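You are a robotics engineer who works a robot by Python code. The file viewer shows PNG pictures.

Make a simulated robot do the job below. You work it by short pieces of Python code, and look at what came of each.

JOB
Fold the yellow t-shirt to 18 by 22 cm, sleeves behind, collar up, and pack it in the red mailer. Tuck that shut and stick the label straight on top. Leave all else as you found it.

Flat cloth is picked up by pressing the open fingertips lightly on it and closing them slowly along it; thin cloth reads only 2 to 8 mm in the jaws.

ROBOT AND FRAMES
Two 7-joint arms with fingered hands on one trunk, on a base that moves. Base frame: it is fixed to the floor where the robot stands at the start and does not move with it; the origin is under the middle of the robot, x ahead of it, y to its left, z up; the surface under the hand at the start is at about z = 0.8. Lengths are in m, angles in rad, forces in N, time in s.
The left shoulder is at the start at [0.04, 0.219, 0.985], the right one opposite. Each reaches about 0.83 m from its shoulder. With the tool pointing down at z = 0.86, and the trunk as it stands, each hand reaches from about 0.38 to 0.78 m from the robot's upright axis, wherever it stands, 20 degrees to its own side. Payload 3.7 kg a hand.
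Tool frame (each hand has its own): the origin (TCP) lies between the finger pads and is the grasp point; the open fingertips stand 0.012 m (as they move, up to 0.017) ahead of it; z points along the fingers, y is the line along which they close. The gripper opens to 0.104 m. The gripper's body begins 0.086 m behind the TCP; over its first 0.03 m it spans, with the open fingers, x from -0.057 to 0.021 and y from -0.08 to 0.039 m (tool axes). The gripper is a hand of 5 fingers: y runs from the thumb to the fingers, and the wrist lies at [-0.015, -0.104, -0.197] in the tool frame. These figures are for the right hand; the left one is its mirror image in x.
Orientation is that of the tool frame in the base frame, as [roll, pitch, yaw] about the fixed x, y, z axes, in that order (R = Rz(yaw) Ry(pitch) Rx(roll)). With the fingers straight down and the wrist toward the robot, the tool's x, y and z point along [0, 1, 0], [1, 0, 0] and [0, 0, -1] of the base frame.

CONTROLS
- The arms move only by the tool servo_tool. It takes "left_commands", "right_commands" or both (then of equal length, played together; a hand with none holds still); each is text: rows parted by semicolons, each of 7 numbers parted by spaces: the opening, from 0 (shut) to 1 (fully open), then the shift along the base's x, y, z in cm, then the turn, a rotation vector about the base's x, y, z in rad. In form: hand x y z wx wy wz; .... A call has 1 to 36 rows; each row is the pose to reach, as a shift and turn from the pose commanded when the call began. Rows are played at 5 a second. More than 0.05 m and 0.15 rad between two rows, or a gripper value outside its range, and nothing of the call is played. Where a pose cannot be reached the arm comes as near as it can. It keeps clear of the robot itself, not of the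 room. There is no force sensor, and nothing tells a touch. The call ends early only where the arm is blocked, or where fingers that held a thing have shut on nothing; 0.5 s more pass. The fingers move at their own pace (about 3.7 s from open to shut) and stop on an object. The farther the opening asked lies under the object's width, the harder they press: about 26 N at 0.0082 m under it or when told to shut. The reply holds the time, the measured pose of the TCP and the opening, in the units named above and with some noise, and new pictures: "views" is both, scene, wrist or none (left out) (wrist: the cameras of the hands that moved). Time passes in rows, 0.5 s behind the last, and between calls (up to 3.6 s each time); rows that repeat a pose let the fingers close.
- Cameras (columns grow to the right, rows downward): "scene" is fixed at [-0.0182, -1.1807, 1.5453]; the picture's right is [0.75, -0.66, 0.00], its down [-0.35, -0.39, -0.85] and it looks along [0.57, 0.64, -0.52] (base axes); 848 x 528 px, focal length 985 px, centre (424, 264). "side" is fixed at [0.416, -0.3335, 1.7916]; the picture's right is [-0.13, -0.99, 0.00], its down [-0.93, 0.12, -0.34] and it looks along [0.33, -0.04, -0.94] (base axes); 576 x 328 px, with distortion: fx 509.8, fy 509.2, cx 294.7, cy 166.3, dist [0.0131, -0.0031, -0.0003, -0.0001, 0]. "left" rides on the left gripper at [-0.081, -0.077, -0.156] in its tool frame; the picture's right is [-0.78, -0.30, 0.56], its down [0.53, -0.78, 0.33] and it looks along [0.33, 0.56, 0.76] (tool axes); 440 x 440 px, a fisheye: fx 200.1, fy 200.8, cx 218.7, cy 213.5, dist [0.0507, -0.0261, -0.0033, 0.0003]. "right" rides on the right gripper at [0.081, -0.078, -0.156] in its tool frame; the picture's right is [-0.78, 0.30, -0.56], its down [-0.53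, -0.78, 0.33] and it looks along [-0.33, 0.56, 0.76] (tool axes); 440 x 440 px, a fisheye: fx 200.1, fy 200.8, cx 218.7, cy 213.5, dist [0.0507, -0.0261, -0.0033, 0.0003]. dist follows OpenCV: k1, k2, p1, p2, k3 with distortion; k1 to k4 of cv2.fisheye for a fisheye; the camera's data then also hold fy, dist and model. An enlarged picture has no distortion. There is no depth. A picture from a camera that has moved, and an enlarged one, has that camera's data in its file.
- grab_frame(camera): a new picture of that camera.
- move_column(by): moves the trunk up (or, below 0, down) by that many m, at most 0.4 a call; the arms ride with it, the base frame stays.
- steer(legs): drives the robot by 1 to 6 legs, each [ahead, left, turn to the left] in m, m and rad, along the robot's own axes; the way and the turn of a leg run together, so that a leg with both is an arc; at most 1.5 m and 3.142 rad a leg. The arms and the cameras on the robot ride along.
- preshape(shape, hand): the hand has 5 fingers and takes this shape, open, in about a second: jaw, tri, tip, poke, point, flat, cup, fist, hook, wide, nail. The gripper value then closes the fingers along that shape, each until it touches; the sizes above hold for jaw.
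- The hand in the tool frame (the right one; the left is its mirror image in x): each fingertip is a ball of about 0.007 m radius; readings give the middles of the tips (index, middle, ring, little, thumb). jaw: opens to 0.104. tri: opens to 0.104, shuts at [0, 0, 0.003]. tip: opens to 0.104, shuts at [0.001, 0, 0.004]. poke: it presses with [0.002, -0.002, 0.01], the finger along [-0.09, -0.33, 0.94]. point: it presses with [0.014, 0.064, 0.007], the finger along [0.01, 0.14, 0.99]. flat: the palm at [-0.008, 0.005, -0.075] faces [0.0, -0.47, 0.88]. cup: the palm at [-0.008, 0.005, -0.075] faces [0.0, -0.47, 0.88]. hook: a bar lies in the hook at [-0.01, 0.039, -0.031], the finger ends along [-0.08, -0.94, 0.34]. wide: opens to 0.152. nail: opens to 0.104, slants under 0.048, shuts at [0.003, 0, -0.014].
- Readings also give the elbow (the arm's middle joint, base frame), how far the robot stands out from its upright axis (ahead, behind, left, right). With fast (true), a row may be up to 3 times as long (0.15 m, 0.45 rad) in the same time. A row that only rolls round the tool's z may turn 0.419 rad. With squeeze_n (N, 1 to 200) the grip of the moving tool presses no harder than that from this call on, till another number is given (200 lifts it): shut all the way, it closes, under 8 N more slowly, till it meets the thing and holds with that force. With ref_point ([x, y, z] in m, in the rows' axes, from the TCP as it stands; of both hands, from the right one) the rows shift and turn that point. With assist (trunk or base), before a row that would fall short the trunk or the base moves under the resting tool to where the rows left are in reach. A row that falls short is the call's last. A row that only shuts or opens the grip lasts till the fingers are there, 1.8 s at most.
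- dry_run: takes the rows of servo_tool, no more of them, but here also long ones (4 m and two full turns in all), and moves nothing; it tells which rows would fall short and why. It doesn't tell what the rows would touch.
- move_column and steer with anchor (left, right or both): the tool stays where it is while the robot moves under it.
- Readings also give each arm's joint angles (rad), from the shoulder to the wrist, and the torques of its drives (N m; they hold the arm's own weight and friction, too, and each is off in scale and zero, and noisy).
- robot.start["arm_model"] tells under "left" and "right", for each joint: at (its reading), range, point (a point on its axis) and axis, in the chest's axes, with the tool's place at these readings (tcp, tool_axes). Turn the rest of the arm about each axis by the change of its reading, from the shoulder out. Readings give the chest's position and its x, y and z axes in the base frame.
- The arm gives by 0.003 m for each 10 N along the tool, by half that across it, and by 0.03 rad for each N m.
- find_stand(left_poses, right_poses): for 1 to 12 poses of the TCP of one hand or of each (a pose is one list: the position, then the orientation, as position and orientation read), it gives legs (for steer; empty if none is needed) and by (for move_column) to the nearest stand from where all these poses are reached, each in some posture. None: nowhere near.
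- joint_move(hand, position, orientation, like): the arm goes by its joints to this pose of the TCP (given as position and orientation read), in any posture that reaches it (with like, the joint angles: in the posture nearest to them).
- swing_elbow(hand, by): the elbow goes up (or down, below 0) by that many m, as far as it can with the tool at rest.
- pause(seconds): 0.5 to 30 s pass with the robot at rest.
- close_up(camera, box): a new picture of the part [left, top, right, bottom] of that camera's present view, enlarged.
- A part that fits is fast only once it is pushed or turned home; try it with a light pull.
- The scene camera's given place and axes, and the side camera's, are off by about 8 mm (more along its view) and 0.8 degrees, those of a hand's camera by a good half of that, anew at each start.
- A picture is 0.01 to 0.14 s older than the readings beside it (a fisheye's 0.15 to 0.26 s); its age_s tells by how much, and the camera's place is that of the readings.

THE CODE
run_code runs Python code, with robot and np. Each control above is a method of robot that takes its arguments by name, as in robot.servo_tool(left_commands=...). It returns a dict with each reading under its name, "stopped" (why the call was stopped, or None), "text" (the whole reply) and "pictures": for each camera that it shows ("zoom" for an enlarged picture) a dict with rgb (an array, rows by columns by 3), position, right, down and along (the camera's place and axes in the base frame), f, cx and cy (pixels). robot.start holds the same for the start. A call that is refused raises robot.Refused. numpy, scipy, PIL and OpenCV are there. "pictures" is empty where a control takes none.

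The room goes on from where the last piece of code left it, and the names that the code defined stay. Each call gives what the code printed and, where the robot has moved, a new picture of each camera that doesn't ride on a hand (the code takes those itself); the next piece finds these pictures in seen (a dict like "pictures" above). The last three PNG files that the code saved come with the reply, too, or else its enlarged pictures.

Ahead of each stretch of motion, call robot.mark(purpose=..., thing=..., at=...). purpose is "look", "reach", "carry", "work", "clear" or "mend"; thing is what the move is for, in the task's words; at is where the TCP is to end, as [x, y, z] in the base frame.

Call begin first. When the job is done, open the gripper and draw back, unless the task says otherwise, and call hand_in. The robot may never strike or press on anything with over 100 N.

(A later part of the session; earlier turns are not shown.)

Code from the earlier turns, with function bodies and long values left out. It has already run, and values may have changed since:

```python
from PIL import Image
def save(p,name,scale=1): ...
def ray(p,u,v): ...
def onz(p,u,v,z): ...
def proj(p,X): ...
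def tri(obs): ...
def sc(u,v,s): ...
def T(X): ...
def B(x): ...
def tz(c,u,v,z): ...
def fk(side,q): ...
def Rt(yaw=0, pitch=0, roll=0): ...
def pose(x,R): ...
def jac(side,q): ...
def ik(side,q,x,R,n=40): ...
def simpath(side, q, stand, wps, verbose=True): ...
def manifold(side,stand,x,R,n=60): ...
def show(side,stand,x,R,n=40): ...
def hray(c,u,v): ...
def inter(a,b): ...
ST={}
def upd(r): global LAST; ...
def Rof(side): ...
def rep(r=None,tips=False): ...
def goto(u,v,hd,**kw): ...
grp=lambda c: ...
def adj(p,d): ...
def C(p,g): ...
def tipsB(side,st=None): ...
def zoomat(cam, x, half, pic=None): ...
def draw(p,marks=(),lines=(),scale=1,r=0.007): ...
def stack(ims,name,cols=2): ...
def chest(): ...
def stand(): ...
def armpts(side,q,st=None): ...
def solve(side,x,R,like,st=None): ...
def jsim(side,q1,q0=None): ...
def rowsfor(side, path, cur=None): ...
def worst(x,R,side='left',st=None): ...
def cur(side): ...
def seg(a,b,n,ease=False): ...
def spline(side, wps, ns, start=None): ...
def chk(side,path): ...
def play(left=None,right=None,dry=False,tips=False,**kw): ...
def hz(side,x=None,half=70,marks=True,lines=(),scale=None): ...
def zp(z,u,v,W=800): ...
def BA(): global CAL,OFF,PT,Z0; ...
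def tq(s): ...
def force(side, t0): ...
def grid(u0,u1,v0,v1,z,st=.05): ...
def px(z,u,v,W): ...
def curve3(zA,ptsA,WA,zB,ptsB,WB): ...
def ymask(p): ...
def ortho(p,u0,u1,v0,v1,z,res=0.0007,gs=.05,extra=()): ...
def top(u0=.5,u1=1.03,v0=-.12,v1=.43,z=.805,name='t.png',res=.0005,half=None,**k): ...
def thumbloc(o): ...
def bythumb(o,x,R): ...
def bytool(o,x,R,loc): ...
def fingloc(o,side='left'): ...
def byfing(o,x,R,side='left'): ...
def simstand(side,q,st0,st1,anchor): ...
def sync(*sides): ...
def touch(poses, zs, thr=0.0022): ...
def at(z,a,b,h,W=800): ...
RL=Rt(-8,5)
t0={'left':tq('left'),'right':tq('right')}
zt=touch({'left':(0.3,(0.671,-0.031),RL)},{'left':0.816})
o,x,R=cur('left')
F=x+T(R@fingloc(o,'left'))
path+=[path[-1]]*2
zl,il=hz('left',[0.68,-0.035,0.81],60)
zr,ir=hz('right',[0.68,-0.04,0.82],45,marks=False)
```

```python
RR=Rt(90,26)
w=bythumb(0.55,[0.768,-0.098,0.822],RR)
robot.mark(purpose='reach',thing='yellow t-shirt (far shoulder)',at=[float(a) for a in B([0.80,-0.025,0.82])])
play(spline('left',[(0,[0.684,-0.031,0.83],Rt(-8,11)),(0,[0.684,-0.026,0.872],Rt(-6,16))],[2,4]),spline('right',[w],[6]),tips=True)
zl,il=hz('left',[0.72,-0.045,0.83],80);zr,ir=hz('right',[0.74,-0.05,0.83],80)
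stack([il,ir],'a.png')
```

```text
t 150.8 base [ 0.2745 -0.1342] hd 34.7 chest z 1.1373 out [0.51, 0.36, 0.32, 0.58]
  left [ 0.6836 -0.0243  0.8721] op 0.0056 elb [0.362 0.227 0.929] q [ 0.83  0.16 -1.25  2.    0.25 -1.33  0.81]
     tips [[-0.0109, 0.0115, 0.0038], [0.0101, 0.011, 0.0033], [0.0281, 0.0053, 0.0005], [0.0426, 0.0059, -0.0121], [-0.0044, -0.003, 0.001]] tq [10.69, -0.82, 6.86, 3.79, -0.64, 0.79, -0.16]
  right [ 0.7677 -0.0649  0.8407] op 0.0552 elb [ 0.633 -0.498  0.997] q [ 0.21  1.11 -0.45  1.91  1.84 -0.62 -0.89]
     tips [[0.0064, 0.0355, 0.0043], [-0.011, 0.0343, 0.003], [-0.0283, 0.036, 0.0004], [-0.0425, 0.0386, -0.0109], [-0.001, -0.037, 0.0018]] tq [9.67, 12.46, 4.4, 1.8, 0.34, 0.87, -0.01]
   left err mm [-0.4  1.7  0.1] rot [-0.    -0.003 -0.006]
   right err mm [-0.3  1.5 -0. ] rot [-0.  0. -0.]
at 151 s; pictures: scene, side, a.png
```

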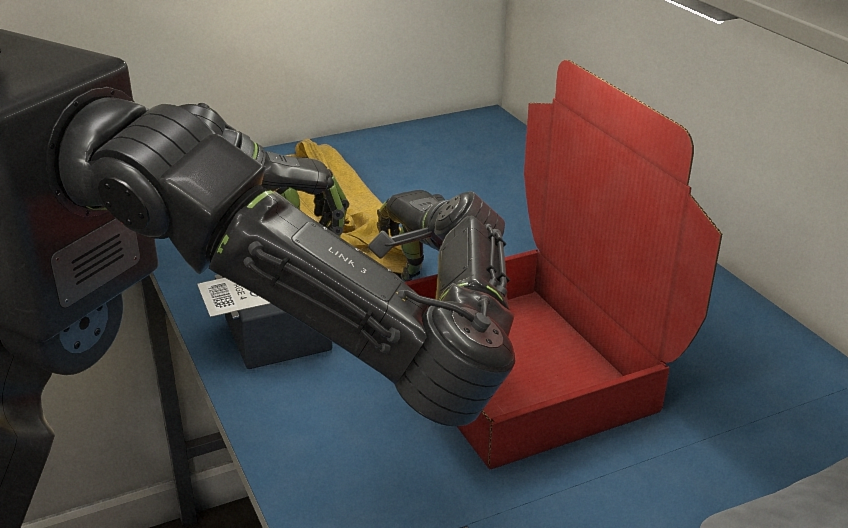

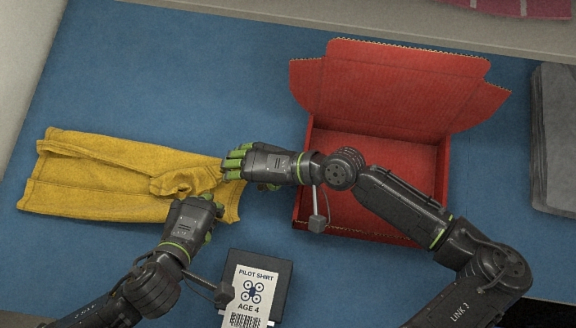

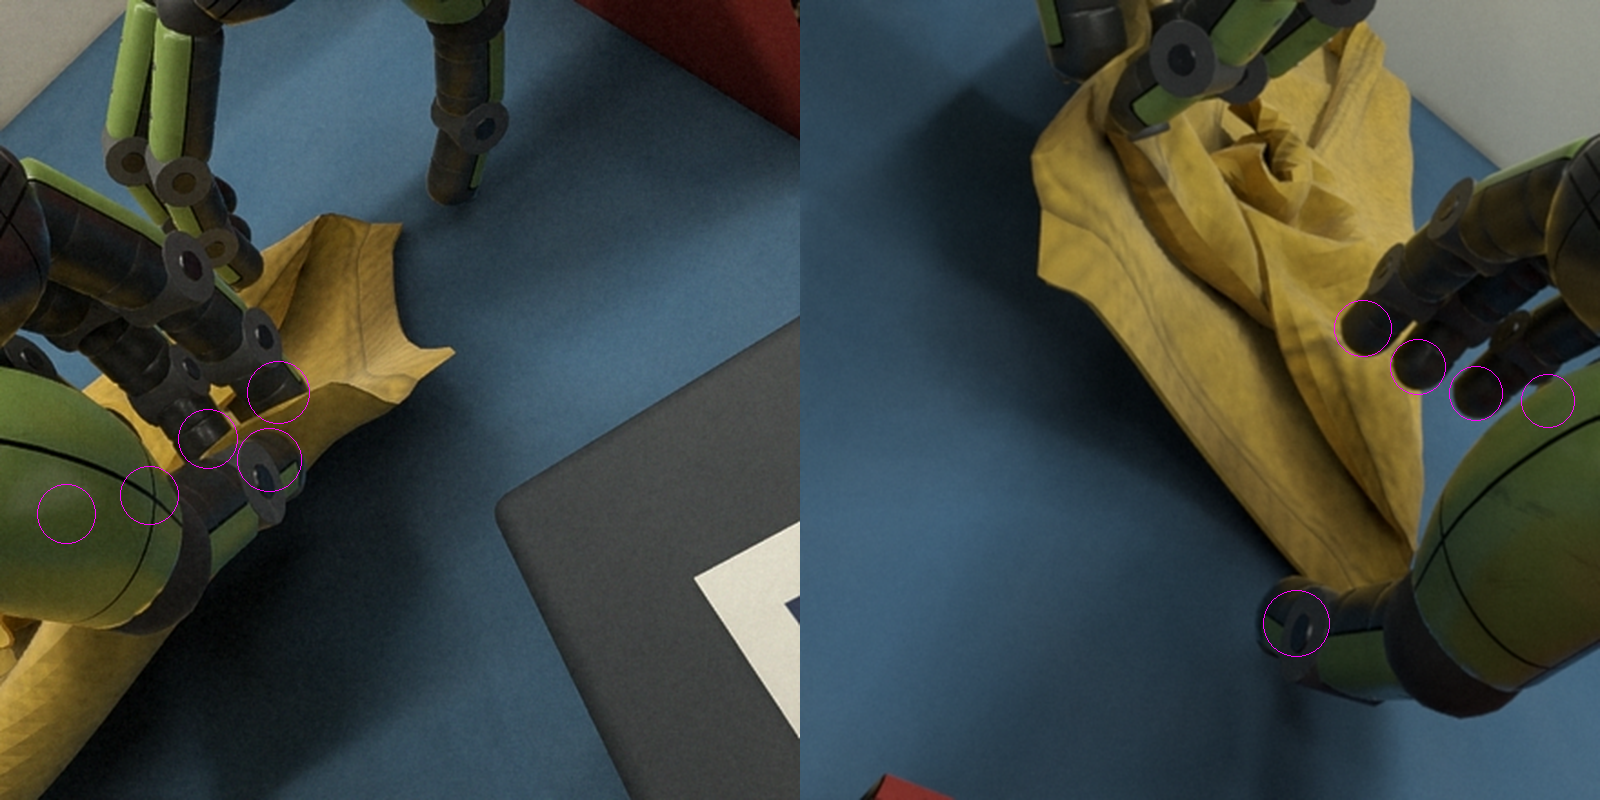

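```python
X,e=tri([(zl,*px(zl,455,352,800)),(zr,*px(zr,238,275,800))]);print('near tip',T(X),e)
print('far tip',at(zl,402,224,0.804),'far corner',at(zl,322,214,0.815))
def curve(zA,ptsA,zB,ptsB,W=800):
    Pb=np.array(ptsB,float);D=np.concatenate([np.linspace(a,b,30) for a,b in zip(Pb[:-1],Pb[1:])])
    for a in ptsA:
        res=[tri([(zA,*px(zA,*a,W)),(zB,*px(zB,*b,W))]) for b in D]
        k=int(np.argmin([r[1][0] for r in res]));print(a,np.round(D[k]),T(res[k][0]),res[k][1])
curve(zl,[(420,350),(403,330),(397,305),(395,280),(397,250)],zr,[(238,275),(280,298),(350,375),(420,470),(495,570),(530,615)])
z2,i2=hz('right',[0.75,-0.05,0.82],50);i2.save('a.png')
```

```text
near tip [ 0.6918 -0.0726  0.8475] [0.0027, 0.0027]
far tip [ 0.7986 -0.0728  0.804 ] far corner [ 0.8189 -0.0518  0.815 ]
(420, 350) [343. 367.] [ 0.7187 -0.061   0.8303] [0.0001, 0.0001]
(403, 330) [408. 454.] [ 0.7449 -0.0565  0.8147] [0.0, 0.0]
(397, 305) [456. 518.] [ 0.766  -0.0569  0.8048] [0.0, 0.0]
(395, 280) [497. 573.] [ 0.7844 -0.0594  0.7978] [0.0, 0.0]
(397, 250) [530. 615.] [ 0.7964 -0.0657  0.7972] [0.0005, 0.0005]
at 151 s; pictures: a.png
```

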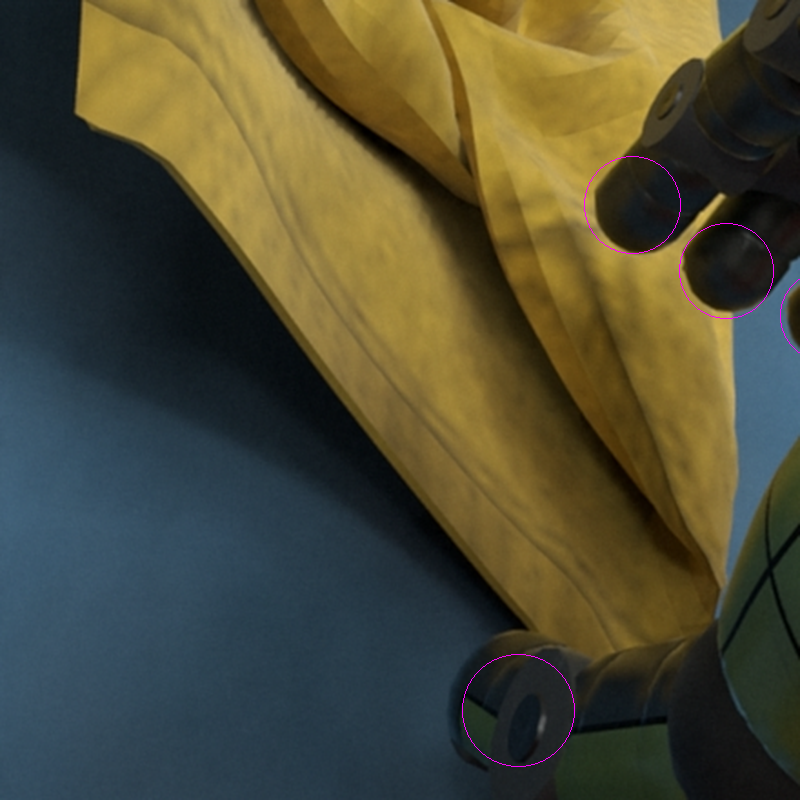

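```python
RR=Rt(90,32)
wr=[bythumb(0.7,[0.755,-0.088,0.813],Rt(90,30)),bythumb(0.75,[0.75,-0.066,0.8095],RR),bythumb(0.75,[0.752,-0.043,0.8095],RR)]
pl=spline('left',[(0,[0.686,-0.022,0.898],Rt(-6,22))],[4]);pr=spline('right',wr,[4,2,3])
play(pl,pr,dry=True)
play(pl,pr);print(force('right',t0['right']))
zl,il=hz('left',[0.75,-0.045,0.83],70);zr,ir=hz('right',[0.75,-0.04,0.83],80)
stack([il,ir],'a.png')
```

```text
9 rows {'left': (np.float64(0.007), 0.026), 'right': (np.float64(0.013), 0.017)} ['every row is in reach', 'left fingertips at the last pose, as now bent (base frame): [[0.659, -0.226, 0.898], [0.666, -0.207, 0.898], [0.667, -0.188, 0.899], [0.669, -0.172, 0.911], [0.648, -0.214, 0.897]]'] worst elbow v 0.281
t 153.2 base [ 0.2745 -0.1342] hd 34.7 chest z 1.1378 out [0.53, 0.36, 0.33, 0.55]
  left [ 0.6854 -0.021   0.8981] op 0.0056 elb [0.356 0.231 0.929] q [ 0.82  0.18 -1.24  2.06  0.18 -1.3   0.83]
  right [ 0.7522 -0.0041  0.8375] op 0.0781 elb [ 0.638 -0.46   0.96 ] q [ 0.3   0.96 -0.56  1.87  1.74 -0.54 -0.86]
   left err mm [-0.6  1.   0.1] rot [-0.002  0.003  0.001]
   right err mm [0.2 0.7 0.5] rot [0.003 0.    0.002]
[ 0.6 -5.3  2.2]
at 154 s; pictures: scene, side, a.png
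```

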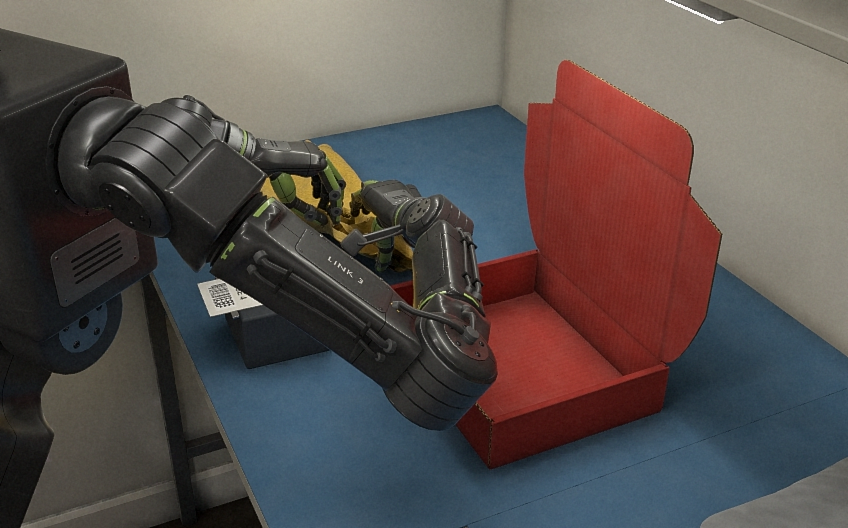

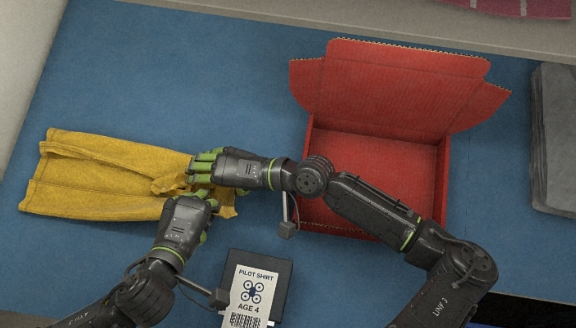

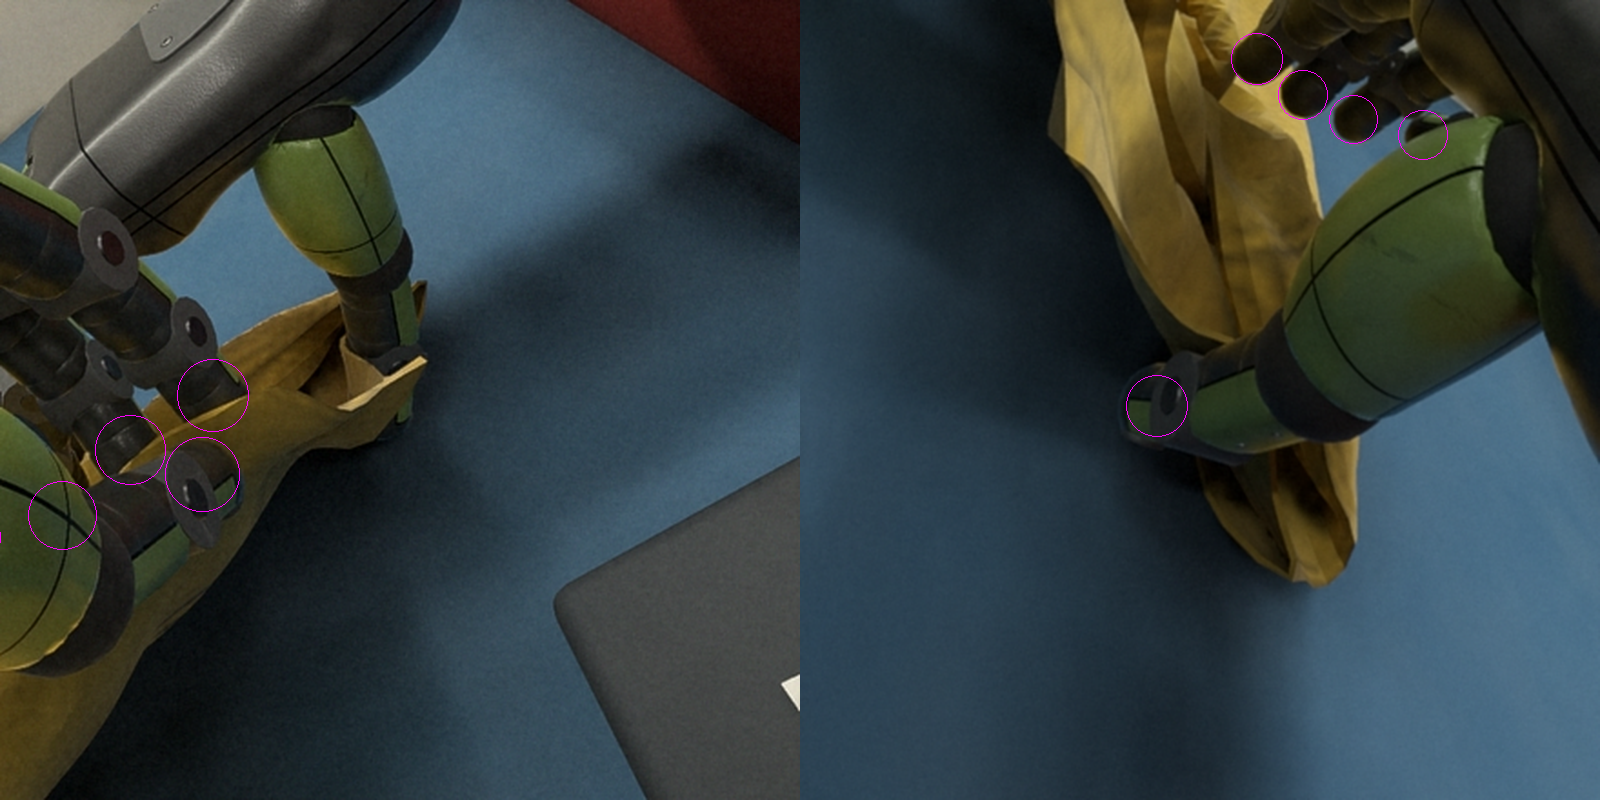

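```python
z=zoomat('scene',[0.76,-0.04,0.83],71);i1=draw(z,list(tipsB('right')),scale=800/z['rgb'].shape[1])
z2=zoomat('side',[0.75,0.0,0.83],70);i2=draw(z2,scale=800/z2['rgb'].shape[1])
z3,i3=hz('right',[0.77,-0.05,0.82],45,marks=False);z4,i4=hz('left',[0.77,-0.05,0.83],40,marks=False)
stack([i3,i4,i1,i2],'a.png')
print('far corner',at(zr,520,582,0.812),at(zr,500,568,0.83))
print(tri([(zl,*px(zl,425,283,800)),(zr,*px(zr,497,568,800))]))
```

```text
far corner [ 0.7917 -0.0669  0.812 ] [ 0.7684 -0.0805  0.83  ]
(array([ 0.7285, -0.2874,  0.8203]), [0.0018, 0.0018])
at 154 s; pictures: a.png
```

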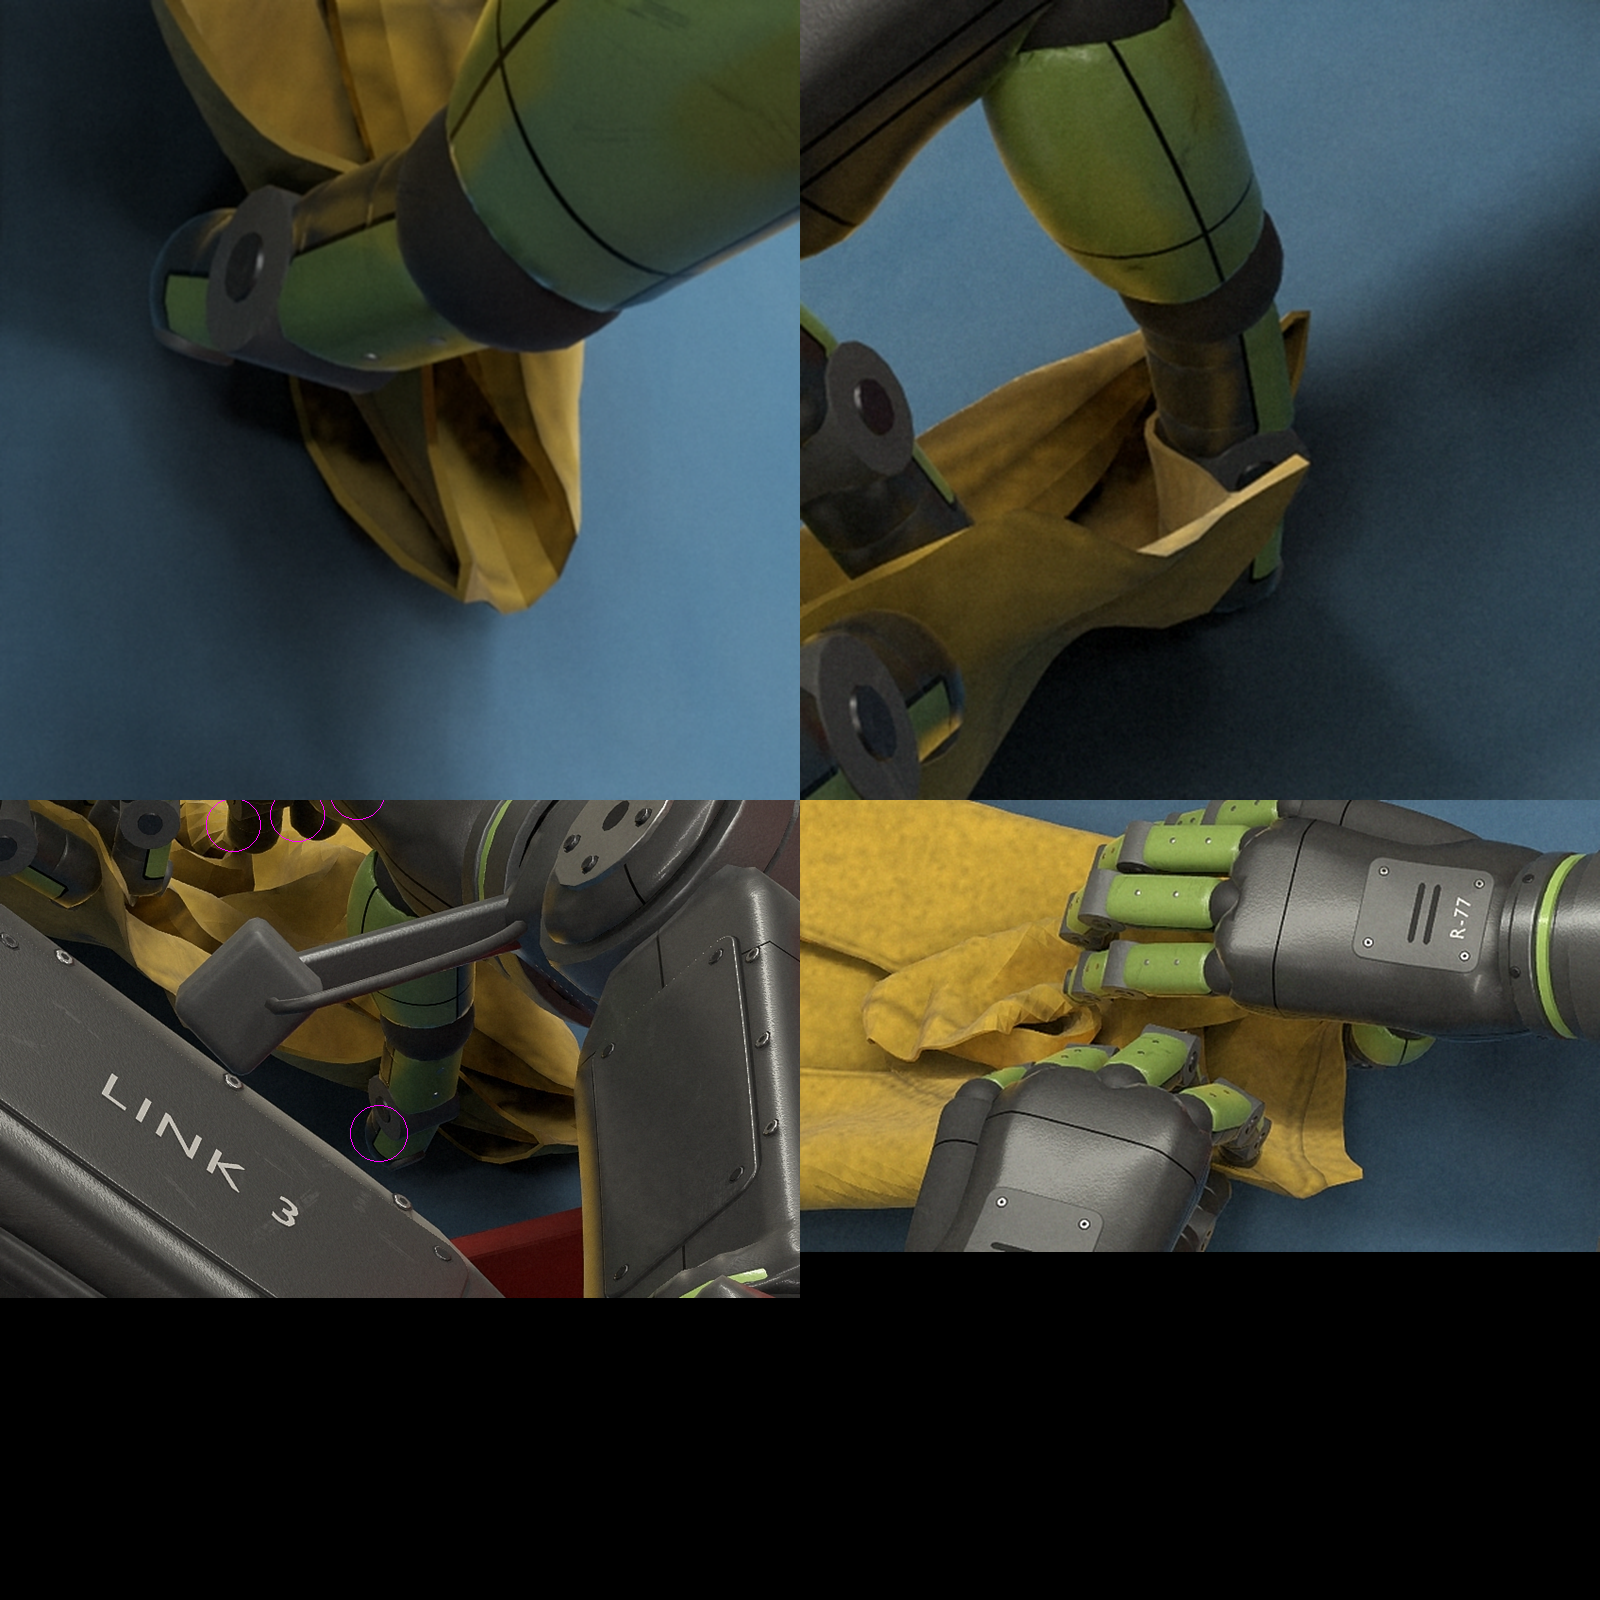

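```python
wr=[bythumb(0.72,[0.775,-0.034,0.8095],RR),bythumb(0.62,[0.797,-0.028,0.8095],Rt(90,30))]
pl=spline('left',[(0,[0.685,-0.022,0.888],Rt(-6,20)),(0,[0.682,-0.024,0.85],Rt(-6,14))],[3,4]);pr=spline('right',wr,[3,4])
play(pl,pr);print(force('right',t0['right']))
zl,il=hz('left',[0.78,-0.035,0.83],60);zr,ir=hz('right',[0.78,-0.03,0.83],70)
stack([il,ir],'a.png')
```

```text
t 155.5 base [ 0.2745 -0.1342] hd 34.7 chest z 1.1377 out [0.57, 0.36, 0.32, 0.54]
  left [ 0.6814 -0.0225  0.85  ] op 0.0053 elb [0.356 0.223 0.922] q [ 0.8   0.16 -1.27  1.96  0.23 -1.31  0.8 ]
  right [0.7964 0.0058 0.8328] op 0.0658 elb [ 0.653 -0.431  0.953] q [ 0.42  0.88 -0.57  1.7   1.77 -0.66 -0.92]
   left err mm [-0.6  1.5  0. ] rot [ 0.003 -0.004  0.003]
   right err mm [-0.6  0.4  0.6] rot [0.003 0.003 0.004]
[-1.1 -6.3  0.1]
at 156 s; pictures: scene, side, a.png
```

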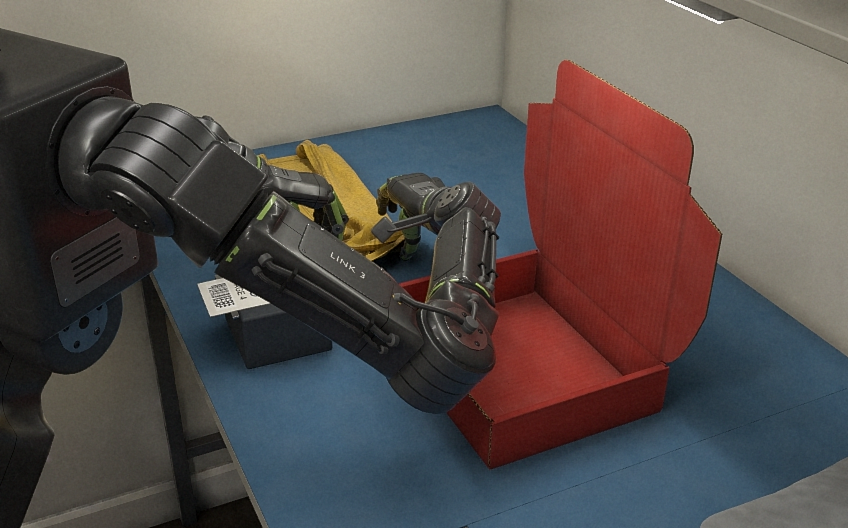

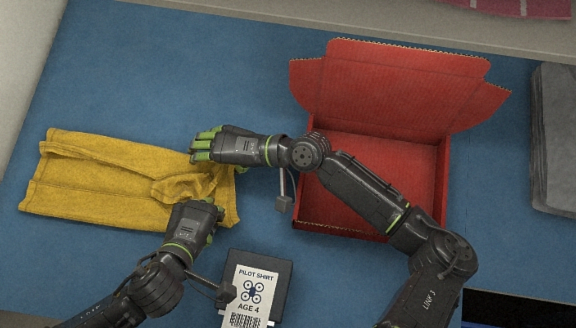

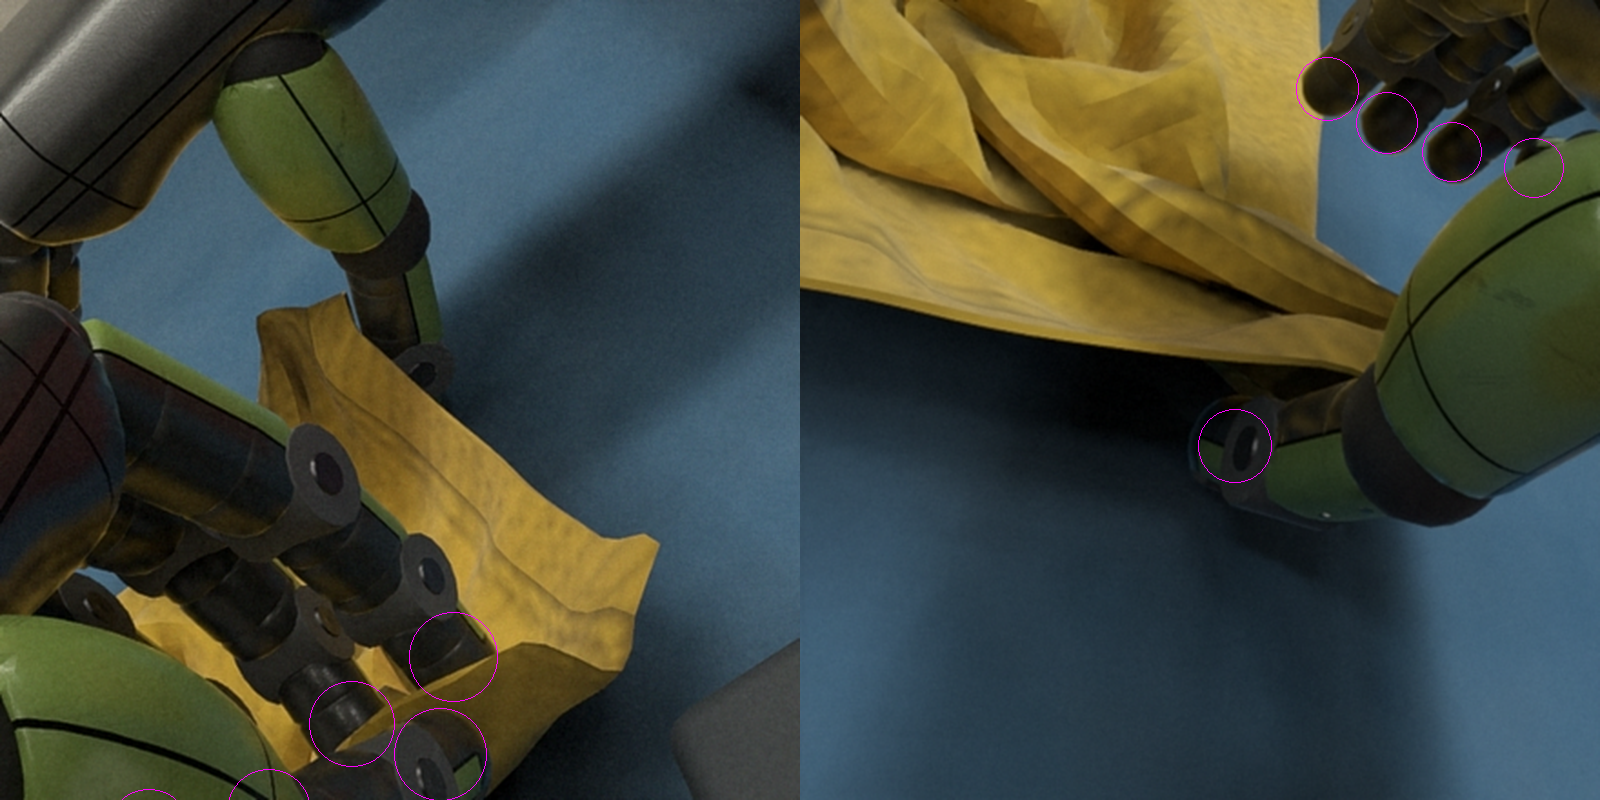

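```python
z=zoomat('scene',[0.79,-0.02,0.83],71);i1=draw(z,list(tipsB('right')),scale=800/z['rgb'].shape[1])
z2=zoomat('side',[0.78,0.0,0.83],60);i2=draw(z2,list(tipsB('right')),scale=800/z2['rgb'].shape[1])
i3=draw(zl,list(tipsB('right')),scale=800/zl['rgb'].shape[1])
stack([i1,i2,i3],'a.png')
for h in (0.83,0.84,0.85,0.86): print(h,at(zl,345,293,h),at(zl,260,315,h))
```

```text
0.83 [ 0.8413 -0.0327  0.83  ] [ 0.8648 -0.0066  0.83  ]
0.84 [ 0.8225 -0.0368  0.84  ] [ 0.8444 -0.0125  0.84  ]
0.85 [ 0.8036 -0.0408  0.85  ] [ 0.824  -0.0183  0.85  ]
0.86 [ 0.7848 -0.0449  0.86  ] [ 0.8036 -0.0241  0.86  ]
at 156 s; pictures: a.png
```

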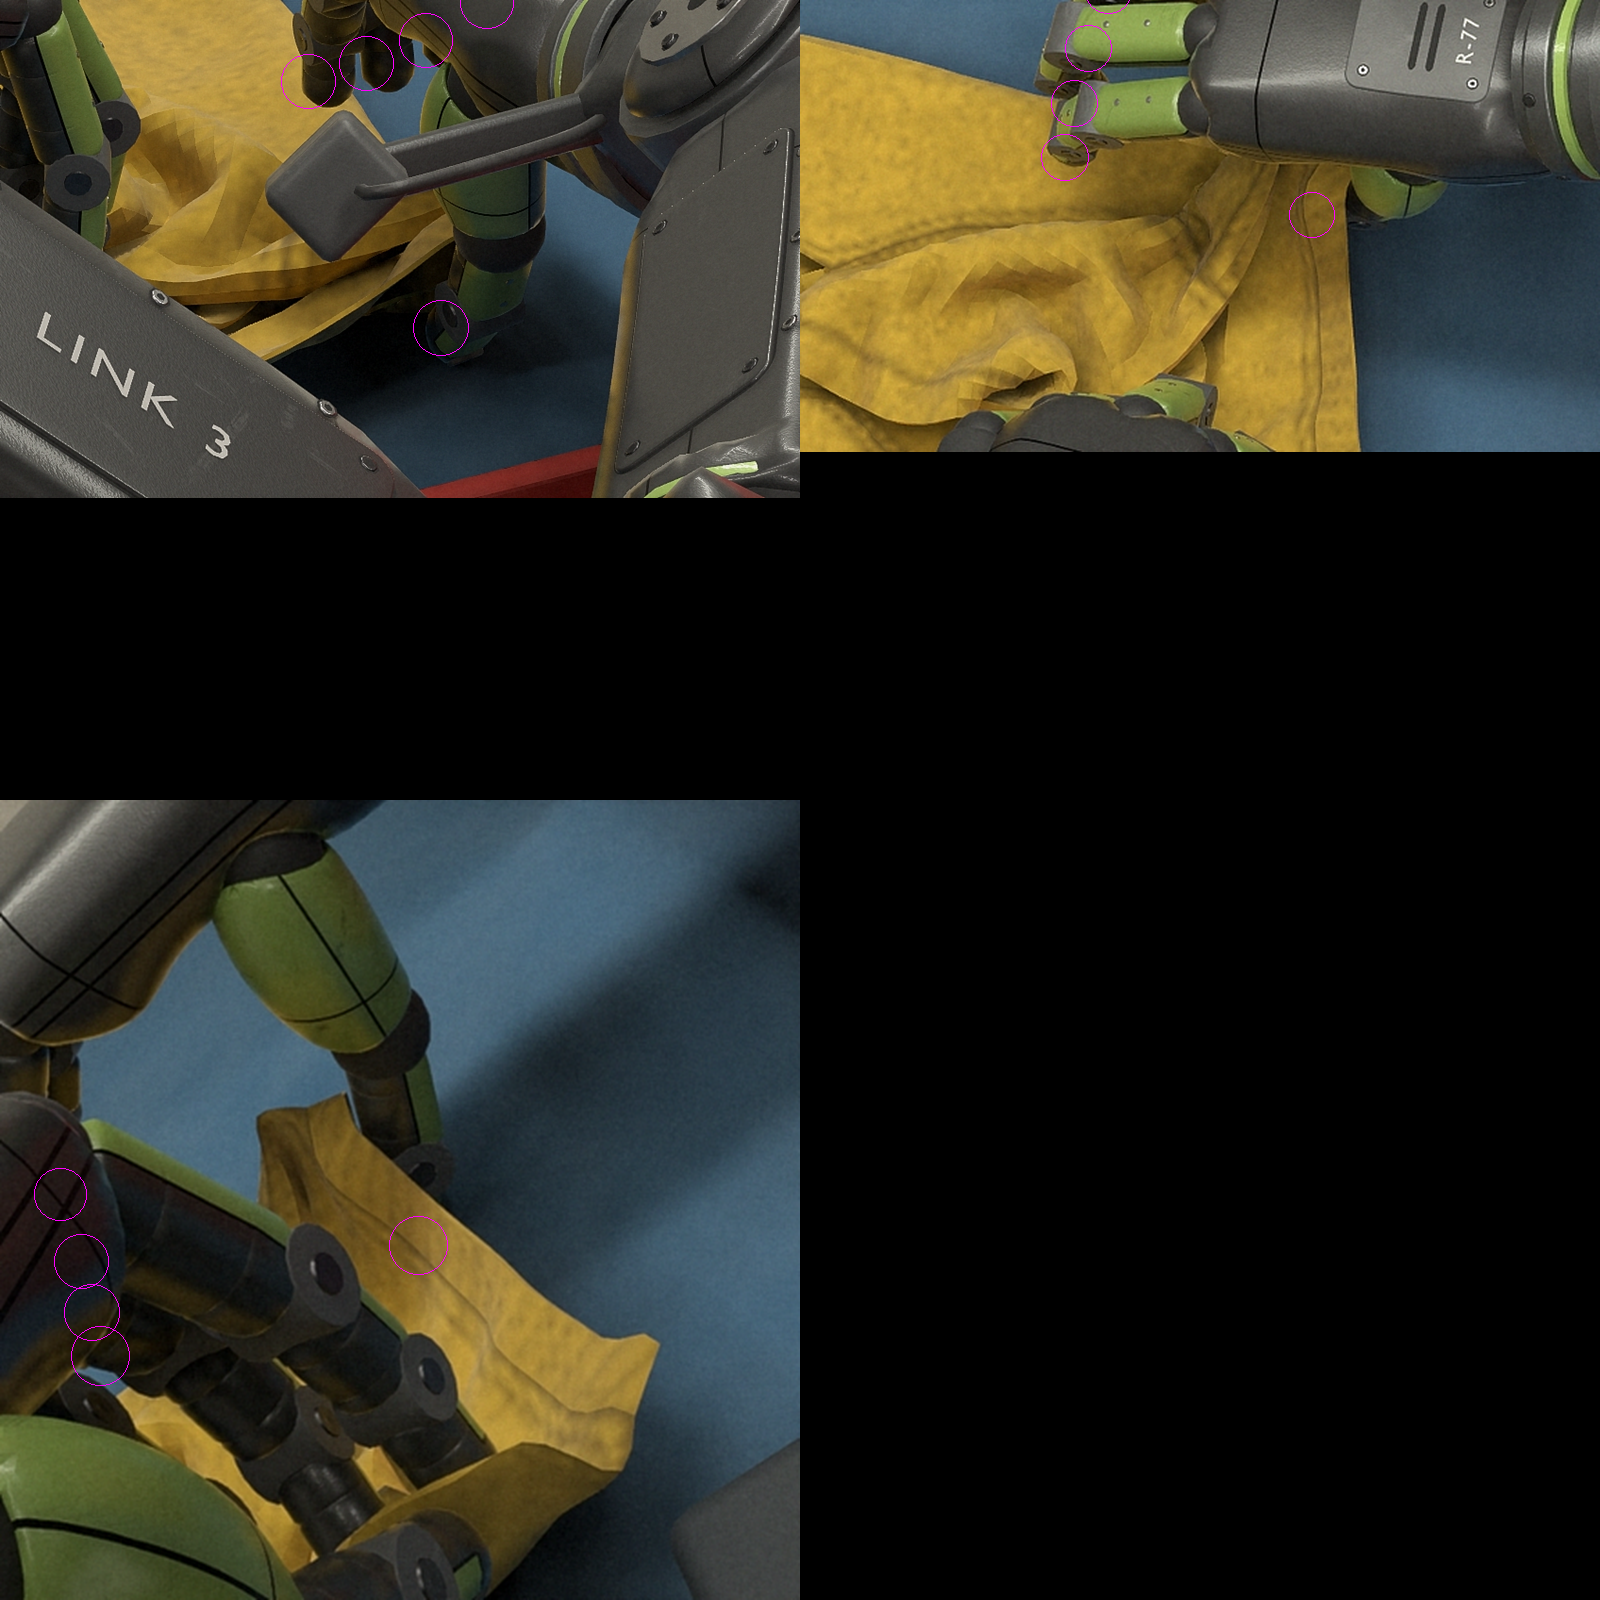

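```python
path=[bythumb(0.62*(1-s),np.array([0.797,-0.028,0.8095])+np.array([0.003,0.008,0.012])*s,Rt(90,30)) for s in np.linspace(0,1,13)[1:]]
path+=[path[-1]]*2
play(None,path,tips=True)
zl,il=hz('left',[0.79,-0.025,0.83],60);zr,ir=hz('right',[0.78,-0.02,0.83],70)
stack([il,ir],'a.png')
```

```text
t 159.0 base [ 0.2745 -0.1342] hd 34.7 chest z 1.1377 out [0.55, 0.36, 0.32, 0.54]
  left [ 0.6815 -0.0221  0.8502] op 0.0053 elb [0.356 0.223 0.922] q [ 0.8   0.16 -1.26  1.96  0.23 -1.31  0.8 ]
     tips [[-0.0109, 0.0115, 0.0038], [0.0101, 0.011, 0.0033], [0.0282, 0.0043, 0.0006], [0.0426, 0.0059, -0.0121], [-0.0044, -0.003, 0.001]] tq [11.82, -0.93, 7.66, 4.93, -0.64, 0.81, -0.2]
  right [ 0.7998 -0.0137  0.8282] op 0.0 elb [ 0.645 -0.444  0.954] q [ 0.36  0.91 -0.52  1.7   1.84 -0.68 -0.99]
     tips [[0.0064, 0.0036, 0.0051], [-0.0115, 0.0042, 0.0054], [-0.0277, -0.0005, 0.0002], [-0.0432, 0.0021, -0.012], [0.0002, -0.0102, 0.0044]] tq [12.08, 9.76, 4.24, 2.07, 0.38, 0.8, -0.03]
   right err mm [-0.2  0.9  0.1] rot [0.005 0.002 0.003]
at 160 s; pictures: scene, side, a.png
```

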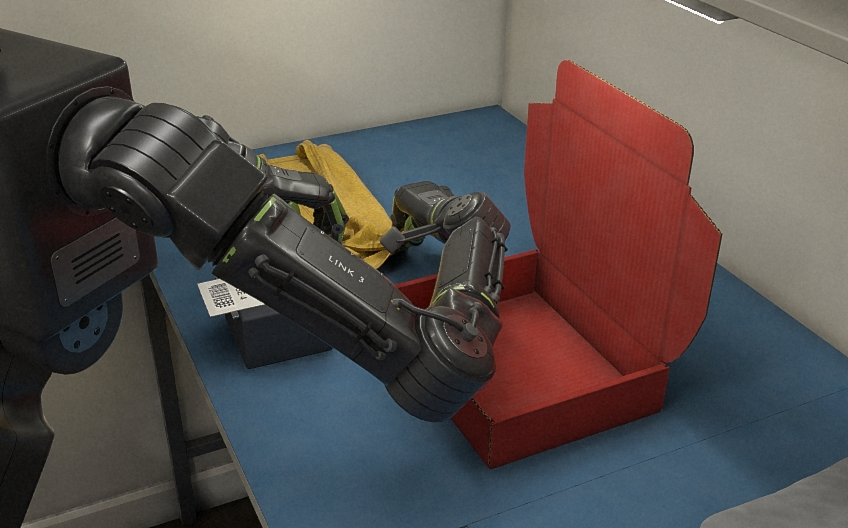

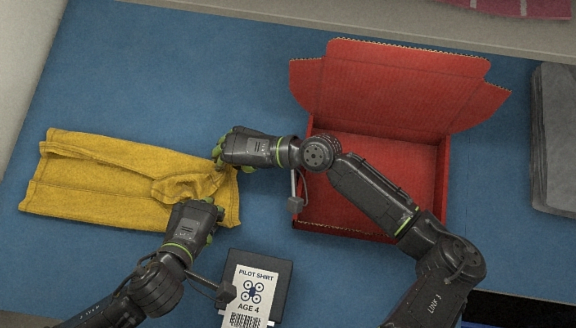

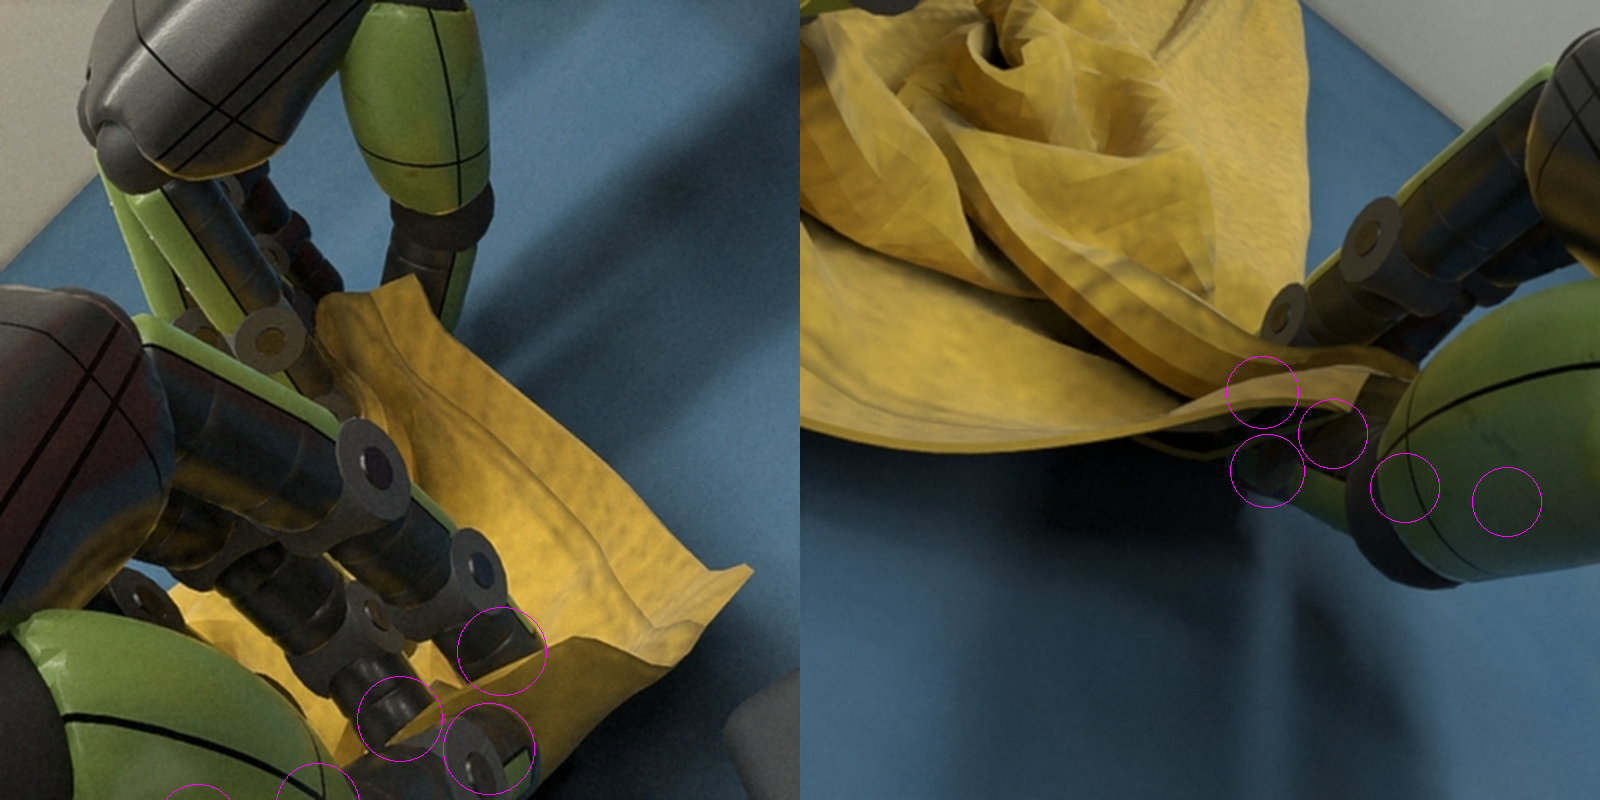

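```python
arc=[(-0.012,0.875),(0.025,0.92),(0.085,0.948),(0.15,0.955),(0.22,0.94),(0.28,0.905),(0.318,0.862)]
LR=[Rt(-6,12),Rt(-3,10),Rt(0,10),Rt(3,11),Rt(6,13),Rt(9,15),Rt(12,16)]
RRs=[Rt(90,26),Rt(89,22),Rt(87,18),Rt(85,16),Rt(82,15),Rt(79,15),Rt(76,16)]
Lw=[(0,[0.681,v-0.002,z+0.004],R) for (v,z),R in zip(arc,LR)];Rw=[(0,[0.805,v,z],R) for (v,z),R in zip(arc,RRs)]
simpath('left',np.array(ST['left_joint angles']),stand(),[w[1:] for w in Lw]);simpath('right',np.array(ST['right_joint angles']),stand(),[w[1:] for w in Rw])
ns=[3,2,2,2,2,2,3]
PL=spline('left',Lw,ns);PR=spline('right',Rw,ns)
play(PL,PR,dry=True)
```

```text
left [ 0.68 -0.01  0.88] err 0.000 0.00 elb [0.37 0.23 0.94] maxv 0.23 wr [0.54 0.02 1.05] [ 0.9  0.1 -1.2  2.   0.3 -1.4  0.8]
left [0.68 0.02 0.92] err 0.000 0.00 elb [0.38 0.25 0.96] maxv 0.25 wr [0.54 0.05 1.1 ] [ 1.   0.2 -1.1  2.   0.5 -1.5  0.8]
left [0.68 0.08 0.95] err 0.000 0.00 elb [0.36 0.28 0.98] maxv 0.28 wr [0.54 0.1  1.13] [ 1.   0.3 -1.   2.   0.6 -1.5  0.7]
left [0.68 0.15 0.96] err 0.000 0.00 elb [0.33 0.3  0.99] maxv 0.30 wr [0.54 0.16 1.13] [ 1.   0.4 -0.9  2.   0.7 -1.5  0.6]
left [0.68 0.22 0.94] err 0.000 0.00 elb [0.29 0.32 0.98] maxv 0.32 wr [0.53 0.22 1.11] [ 0.9  0.5 -0.9  1.9  0.7 -1.3  0.5]
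left [0.68 0.28 0.91] err 0.000 0.00 elb [0.26 0.33 0.97] maxv 0.33 wr [0.53 0.27 1.07] [ 0.9  0.6 -0.8  1.8  0.7 -1.1  0.5]
left [0.68 0.32 0.87] err 0.000 0.00 elb [0.24 0.33 0.96] maxv 0.33 wr [0.53 0.3  1.03] [ 0.8  0.6 -0.8  1.7  0.6 -1.   0.4]
right [ 0.8  -0.01  0.88] err 0.000 0.00 elb [ 0.66 -0.44  0.98] maxv -0.44 wr [ 0.82 -0.19  1.01] [ 0.5  1.  -0.6  1.7  1.7 -0.8 -0.8]
right [0.8  0.02 0.92] err 0.000 0.00 elb [ 0.69 -0.4   1.  ] maxv -0.40 wr [ 0.82 -0.15  1.06] [ 0.7  0.9 -0.7  1.8  1.6 -0.9 -0.5]
right [0.8  0.08 0.95] err 0.000 0.00 elb [ 0.72 -0.34  1.01] maxv -0.34 wr [ 0.81 -0.08  1.1 ] [ 1.   0.7 -0.8  1.7  1.4 -1.  -0.3]
right [0.8  0.15 0.96] err 0.000 0.00 elb [ 0.72 -0.27  1.02] maxv -0.27 wr [ 0.81 -0.01  1.12] [ 1.1  0.5 -0.9  1.5  1.2 -1.  -0.2]
right [0.8  0.22 0.94] err 0.000 0.00 elb [ 0.71 -0.2   1.02] maxv -0.20 wr [0.8  0.07 1.1 ] [ 1.1  0.3 -0.9  1.3  1.1 -1.  -0.1]
right [0.8  0.28 0.9 ] err 0.000 0.00 elb [ 0.69 -0.14  1.03] maxv -0.14 wr [0.79 0.13 1.07] [ 1.2  0.1 -1.   1.   1.1 -0.9 -0.1]
right [0.8  0.32 0.86] err 0.000 0.00 elb [ 0.66 -0.1   1.02] maxv -0.10 wr [0.78 0.16 1.02] [ 1.2 -0.  -1.   0.7  1.  -0.7 -0.2]
16 rows {'left': (np.float64(0.037), 0.031), 'right': (np.float64(0.037), 0.039)} ['every row is in reach', 'left fingertips at the last pose, as now bent (base frame): [[0.753, 0.102, 0.865], [0.754, 0.123, 0.865], [0.748, 0.142, 0.866], [0.748, 0.157, 0.879], [0.739, 0.11, 0.865]]'] worst elbow v 0.378
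at 160 s; pictures: scene, side
```

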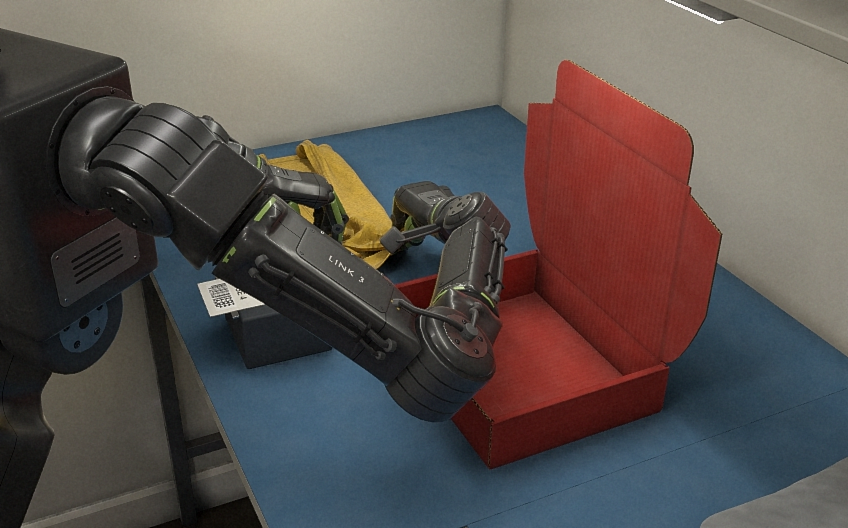

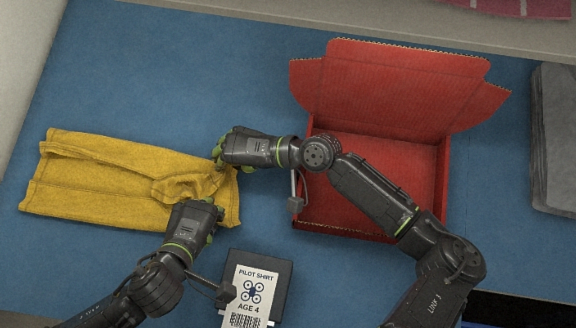

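```python
robot.mark(purpose='work',thing='yellow t-shirt (fold the collar end over onto the hem)',at=[float(a) for a in B([0.805,0.318,0.862])])
play(PL[:6],PR[:6])
l=robot.grab_frame(camera='left')['pictures']['left'];r=robot.grab_frame(camera='right')['pictures']['right']
z2=zoomat('side',[0.75,0.12,0.85],130)
z=zoomat('scene',[0.75,0.05,0.88],130)
stack([Image.fromarray(l['rgb']).resize((800,800)),Image.fromarray(r['rgb']).resize((800,800)),draw(z2,scale=800/z2['rgb'].shape[1]),draw(z,scale=800/z['rgb'].shape[1])],'a.png')
```

```text
t 161.9 base [ 0.2745 -0.1342] hd 34.7 chest z 1.1378 out [0.6, 0.36, 0.34, 0.52]
  left [0.6801 0.0529 0.9412] op 0.0053 elb [0.372 0.263 0.974] q [ 0.98  0.23 -1.04  2.03  0.55 -1.53  0.74]
  right [0.805  0.0546 0.9373] op 0.0 elb [ 0.71  -0.373  1.001] q [ 0.86  0.81 -0.72  1.75  1.42 -0.95 -0.32]
   left err mm [-0.9  2.   0.3] rot [-0.003 -0.002 -0.   ]
   right err mm [0.  1.7 0.4] rot [-0.001 -0.     0.002]
at 162 s; pictures: scene, side, a.png
```

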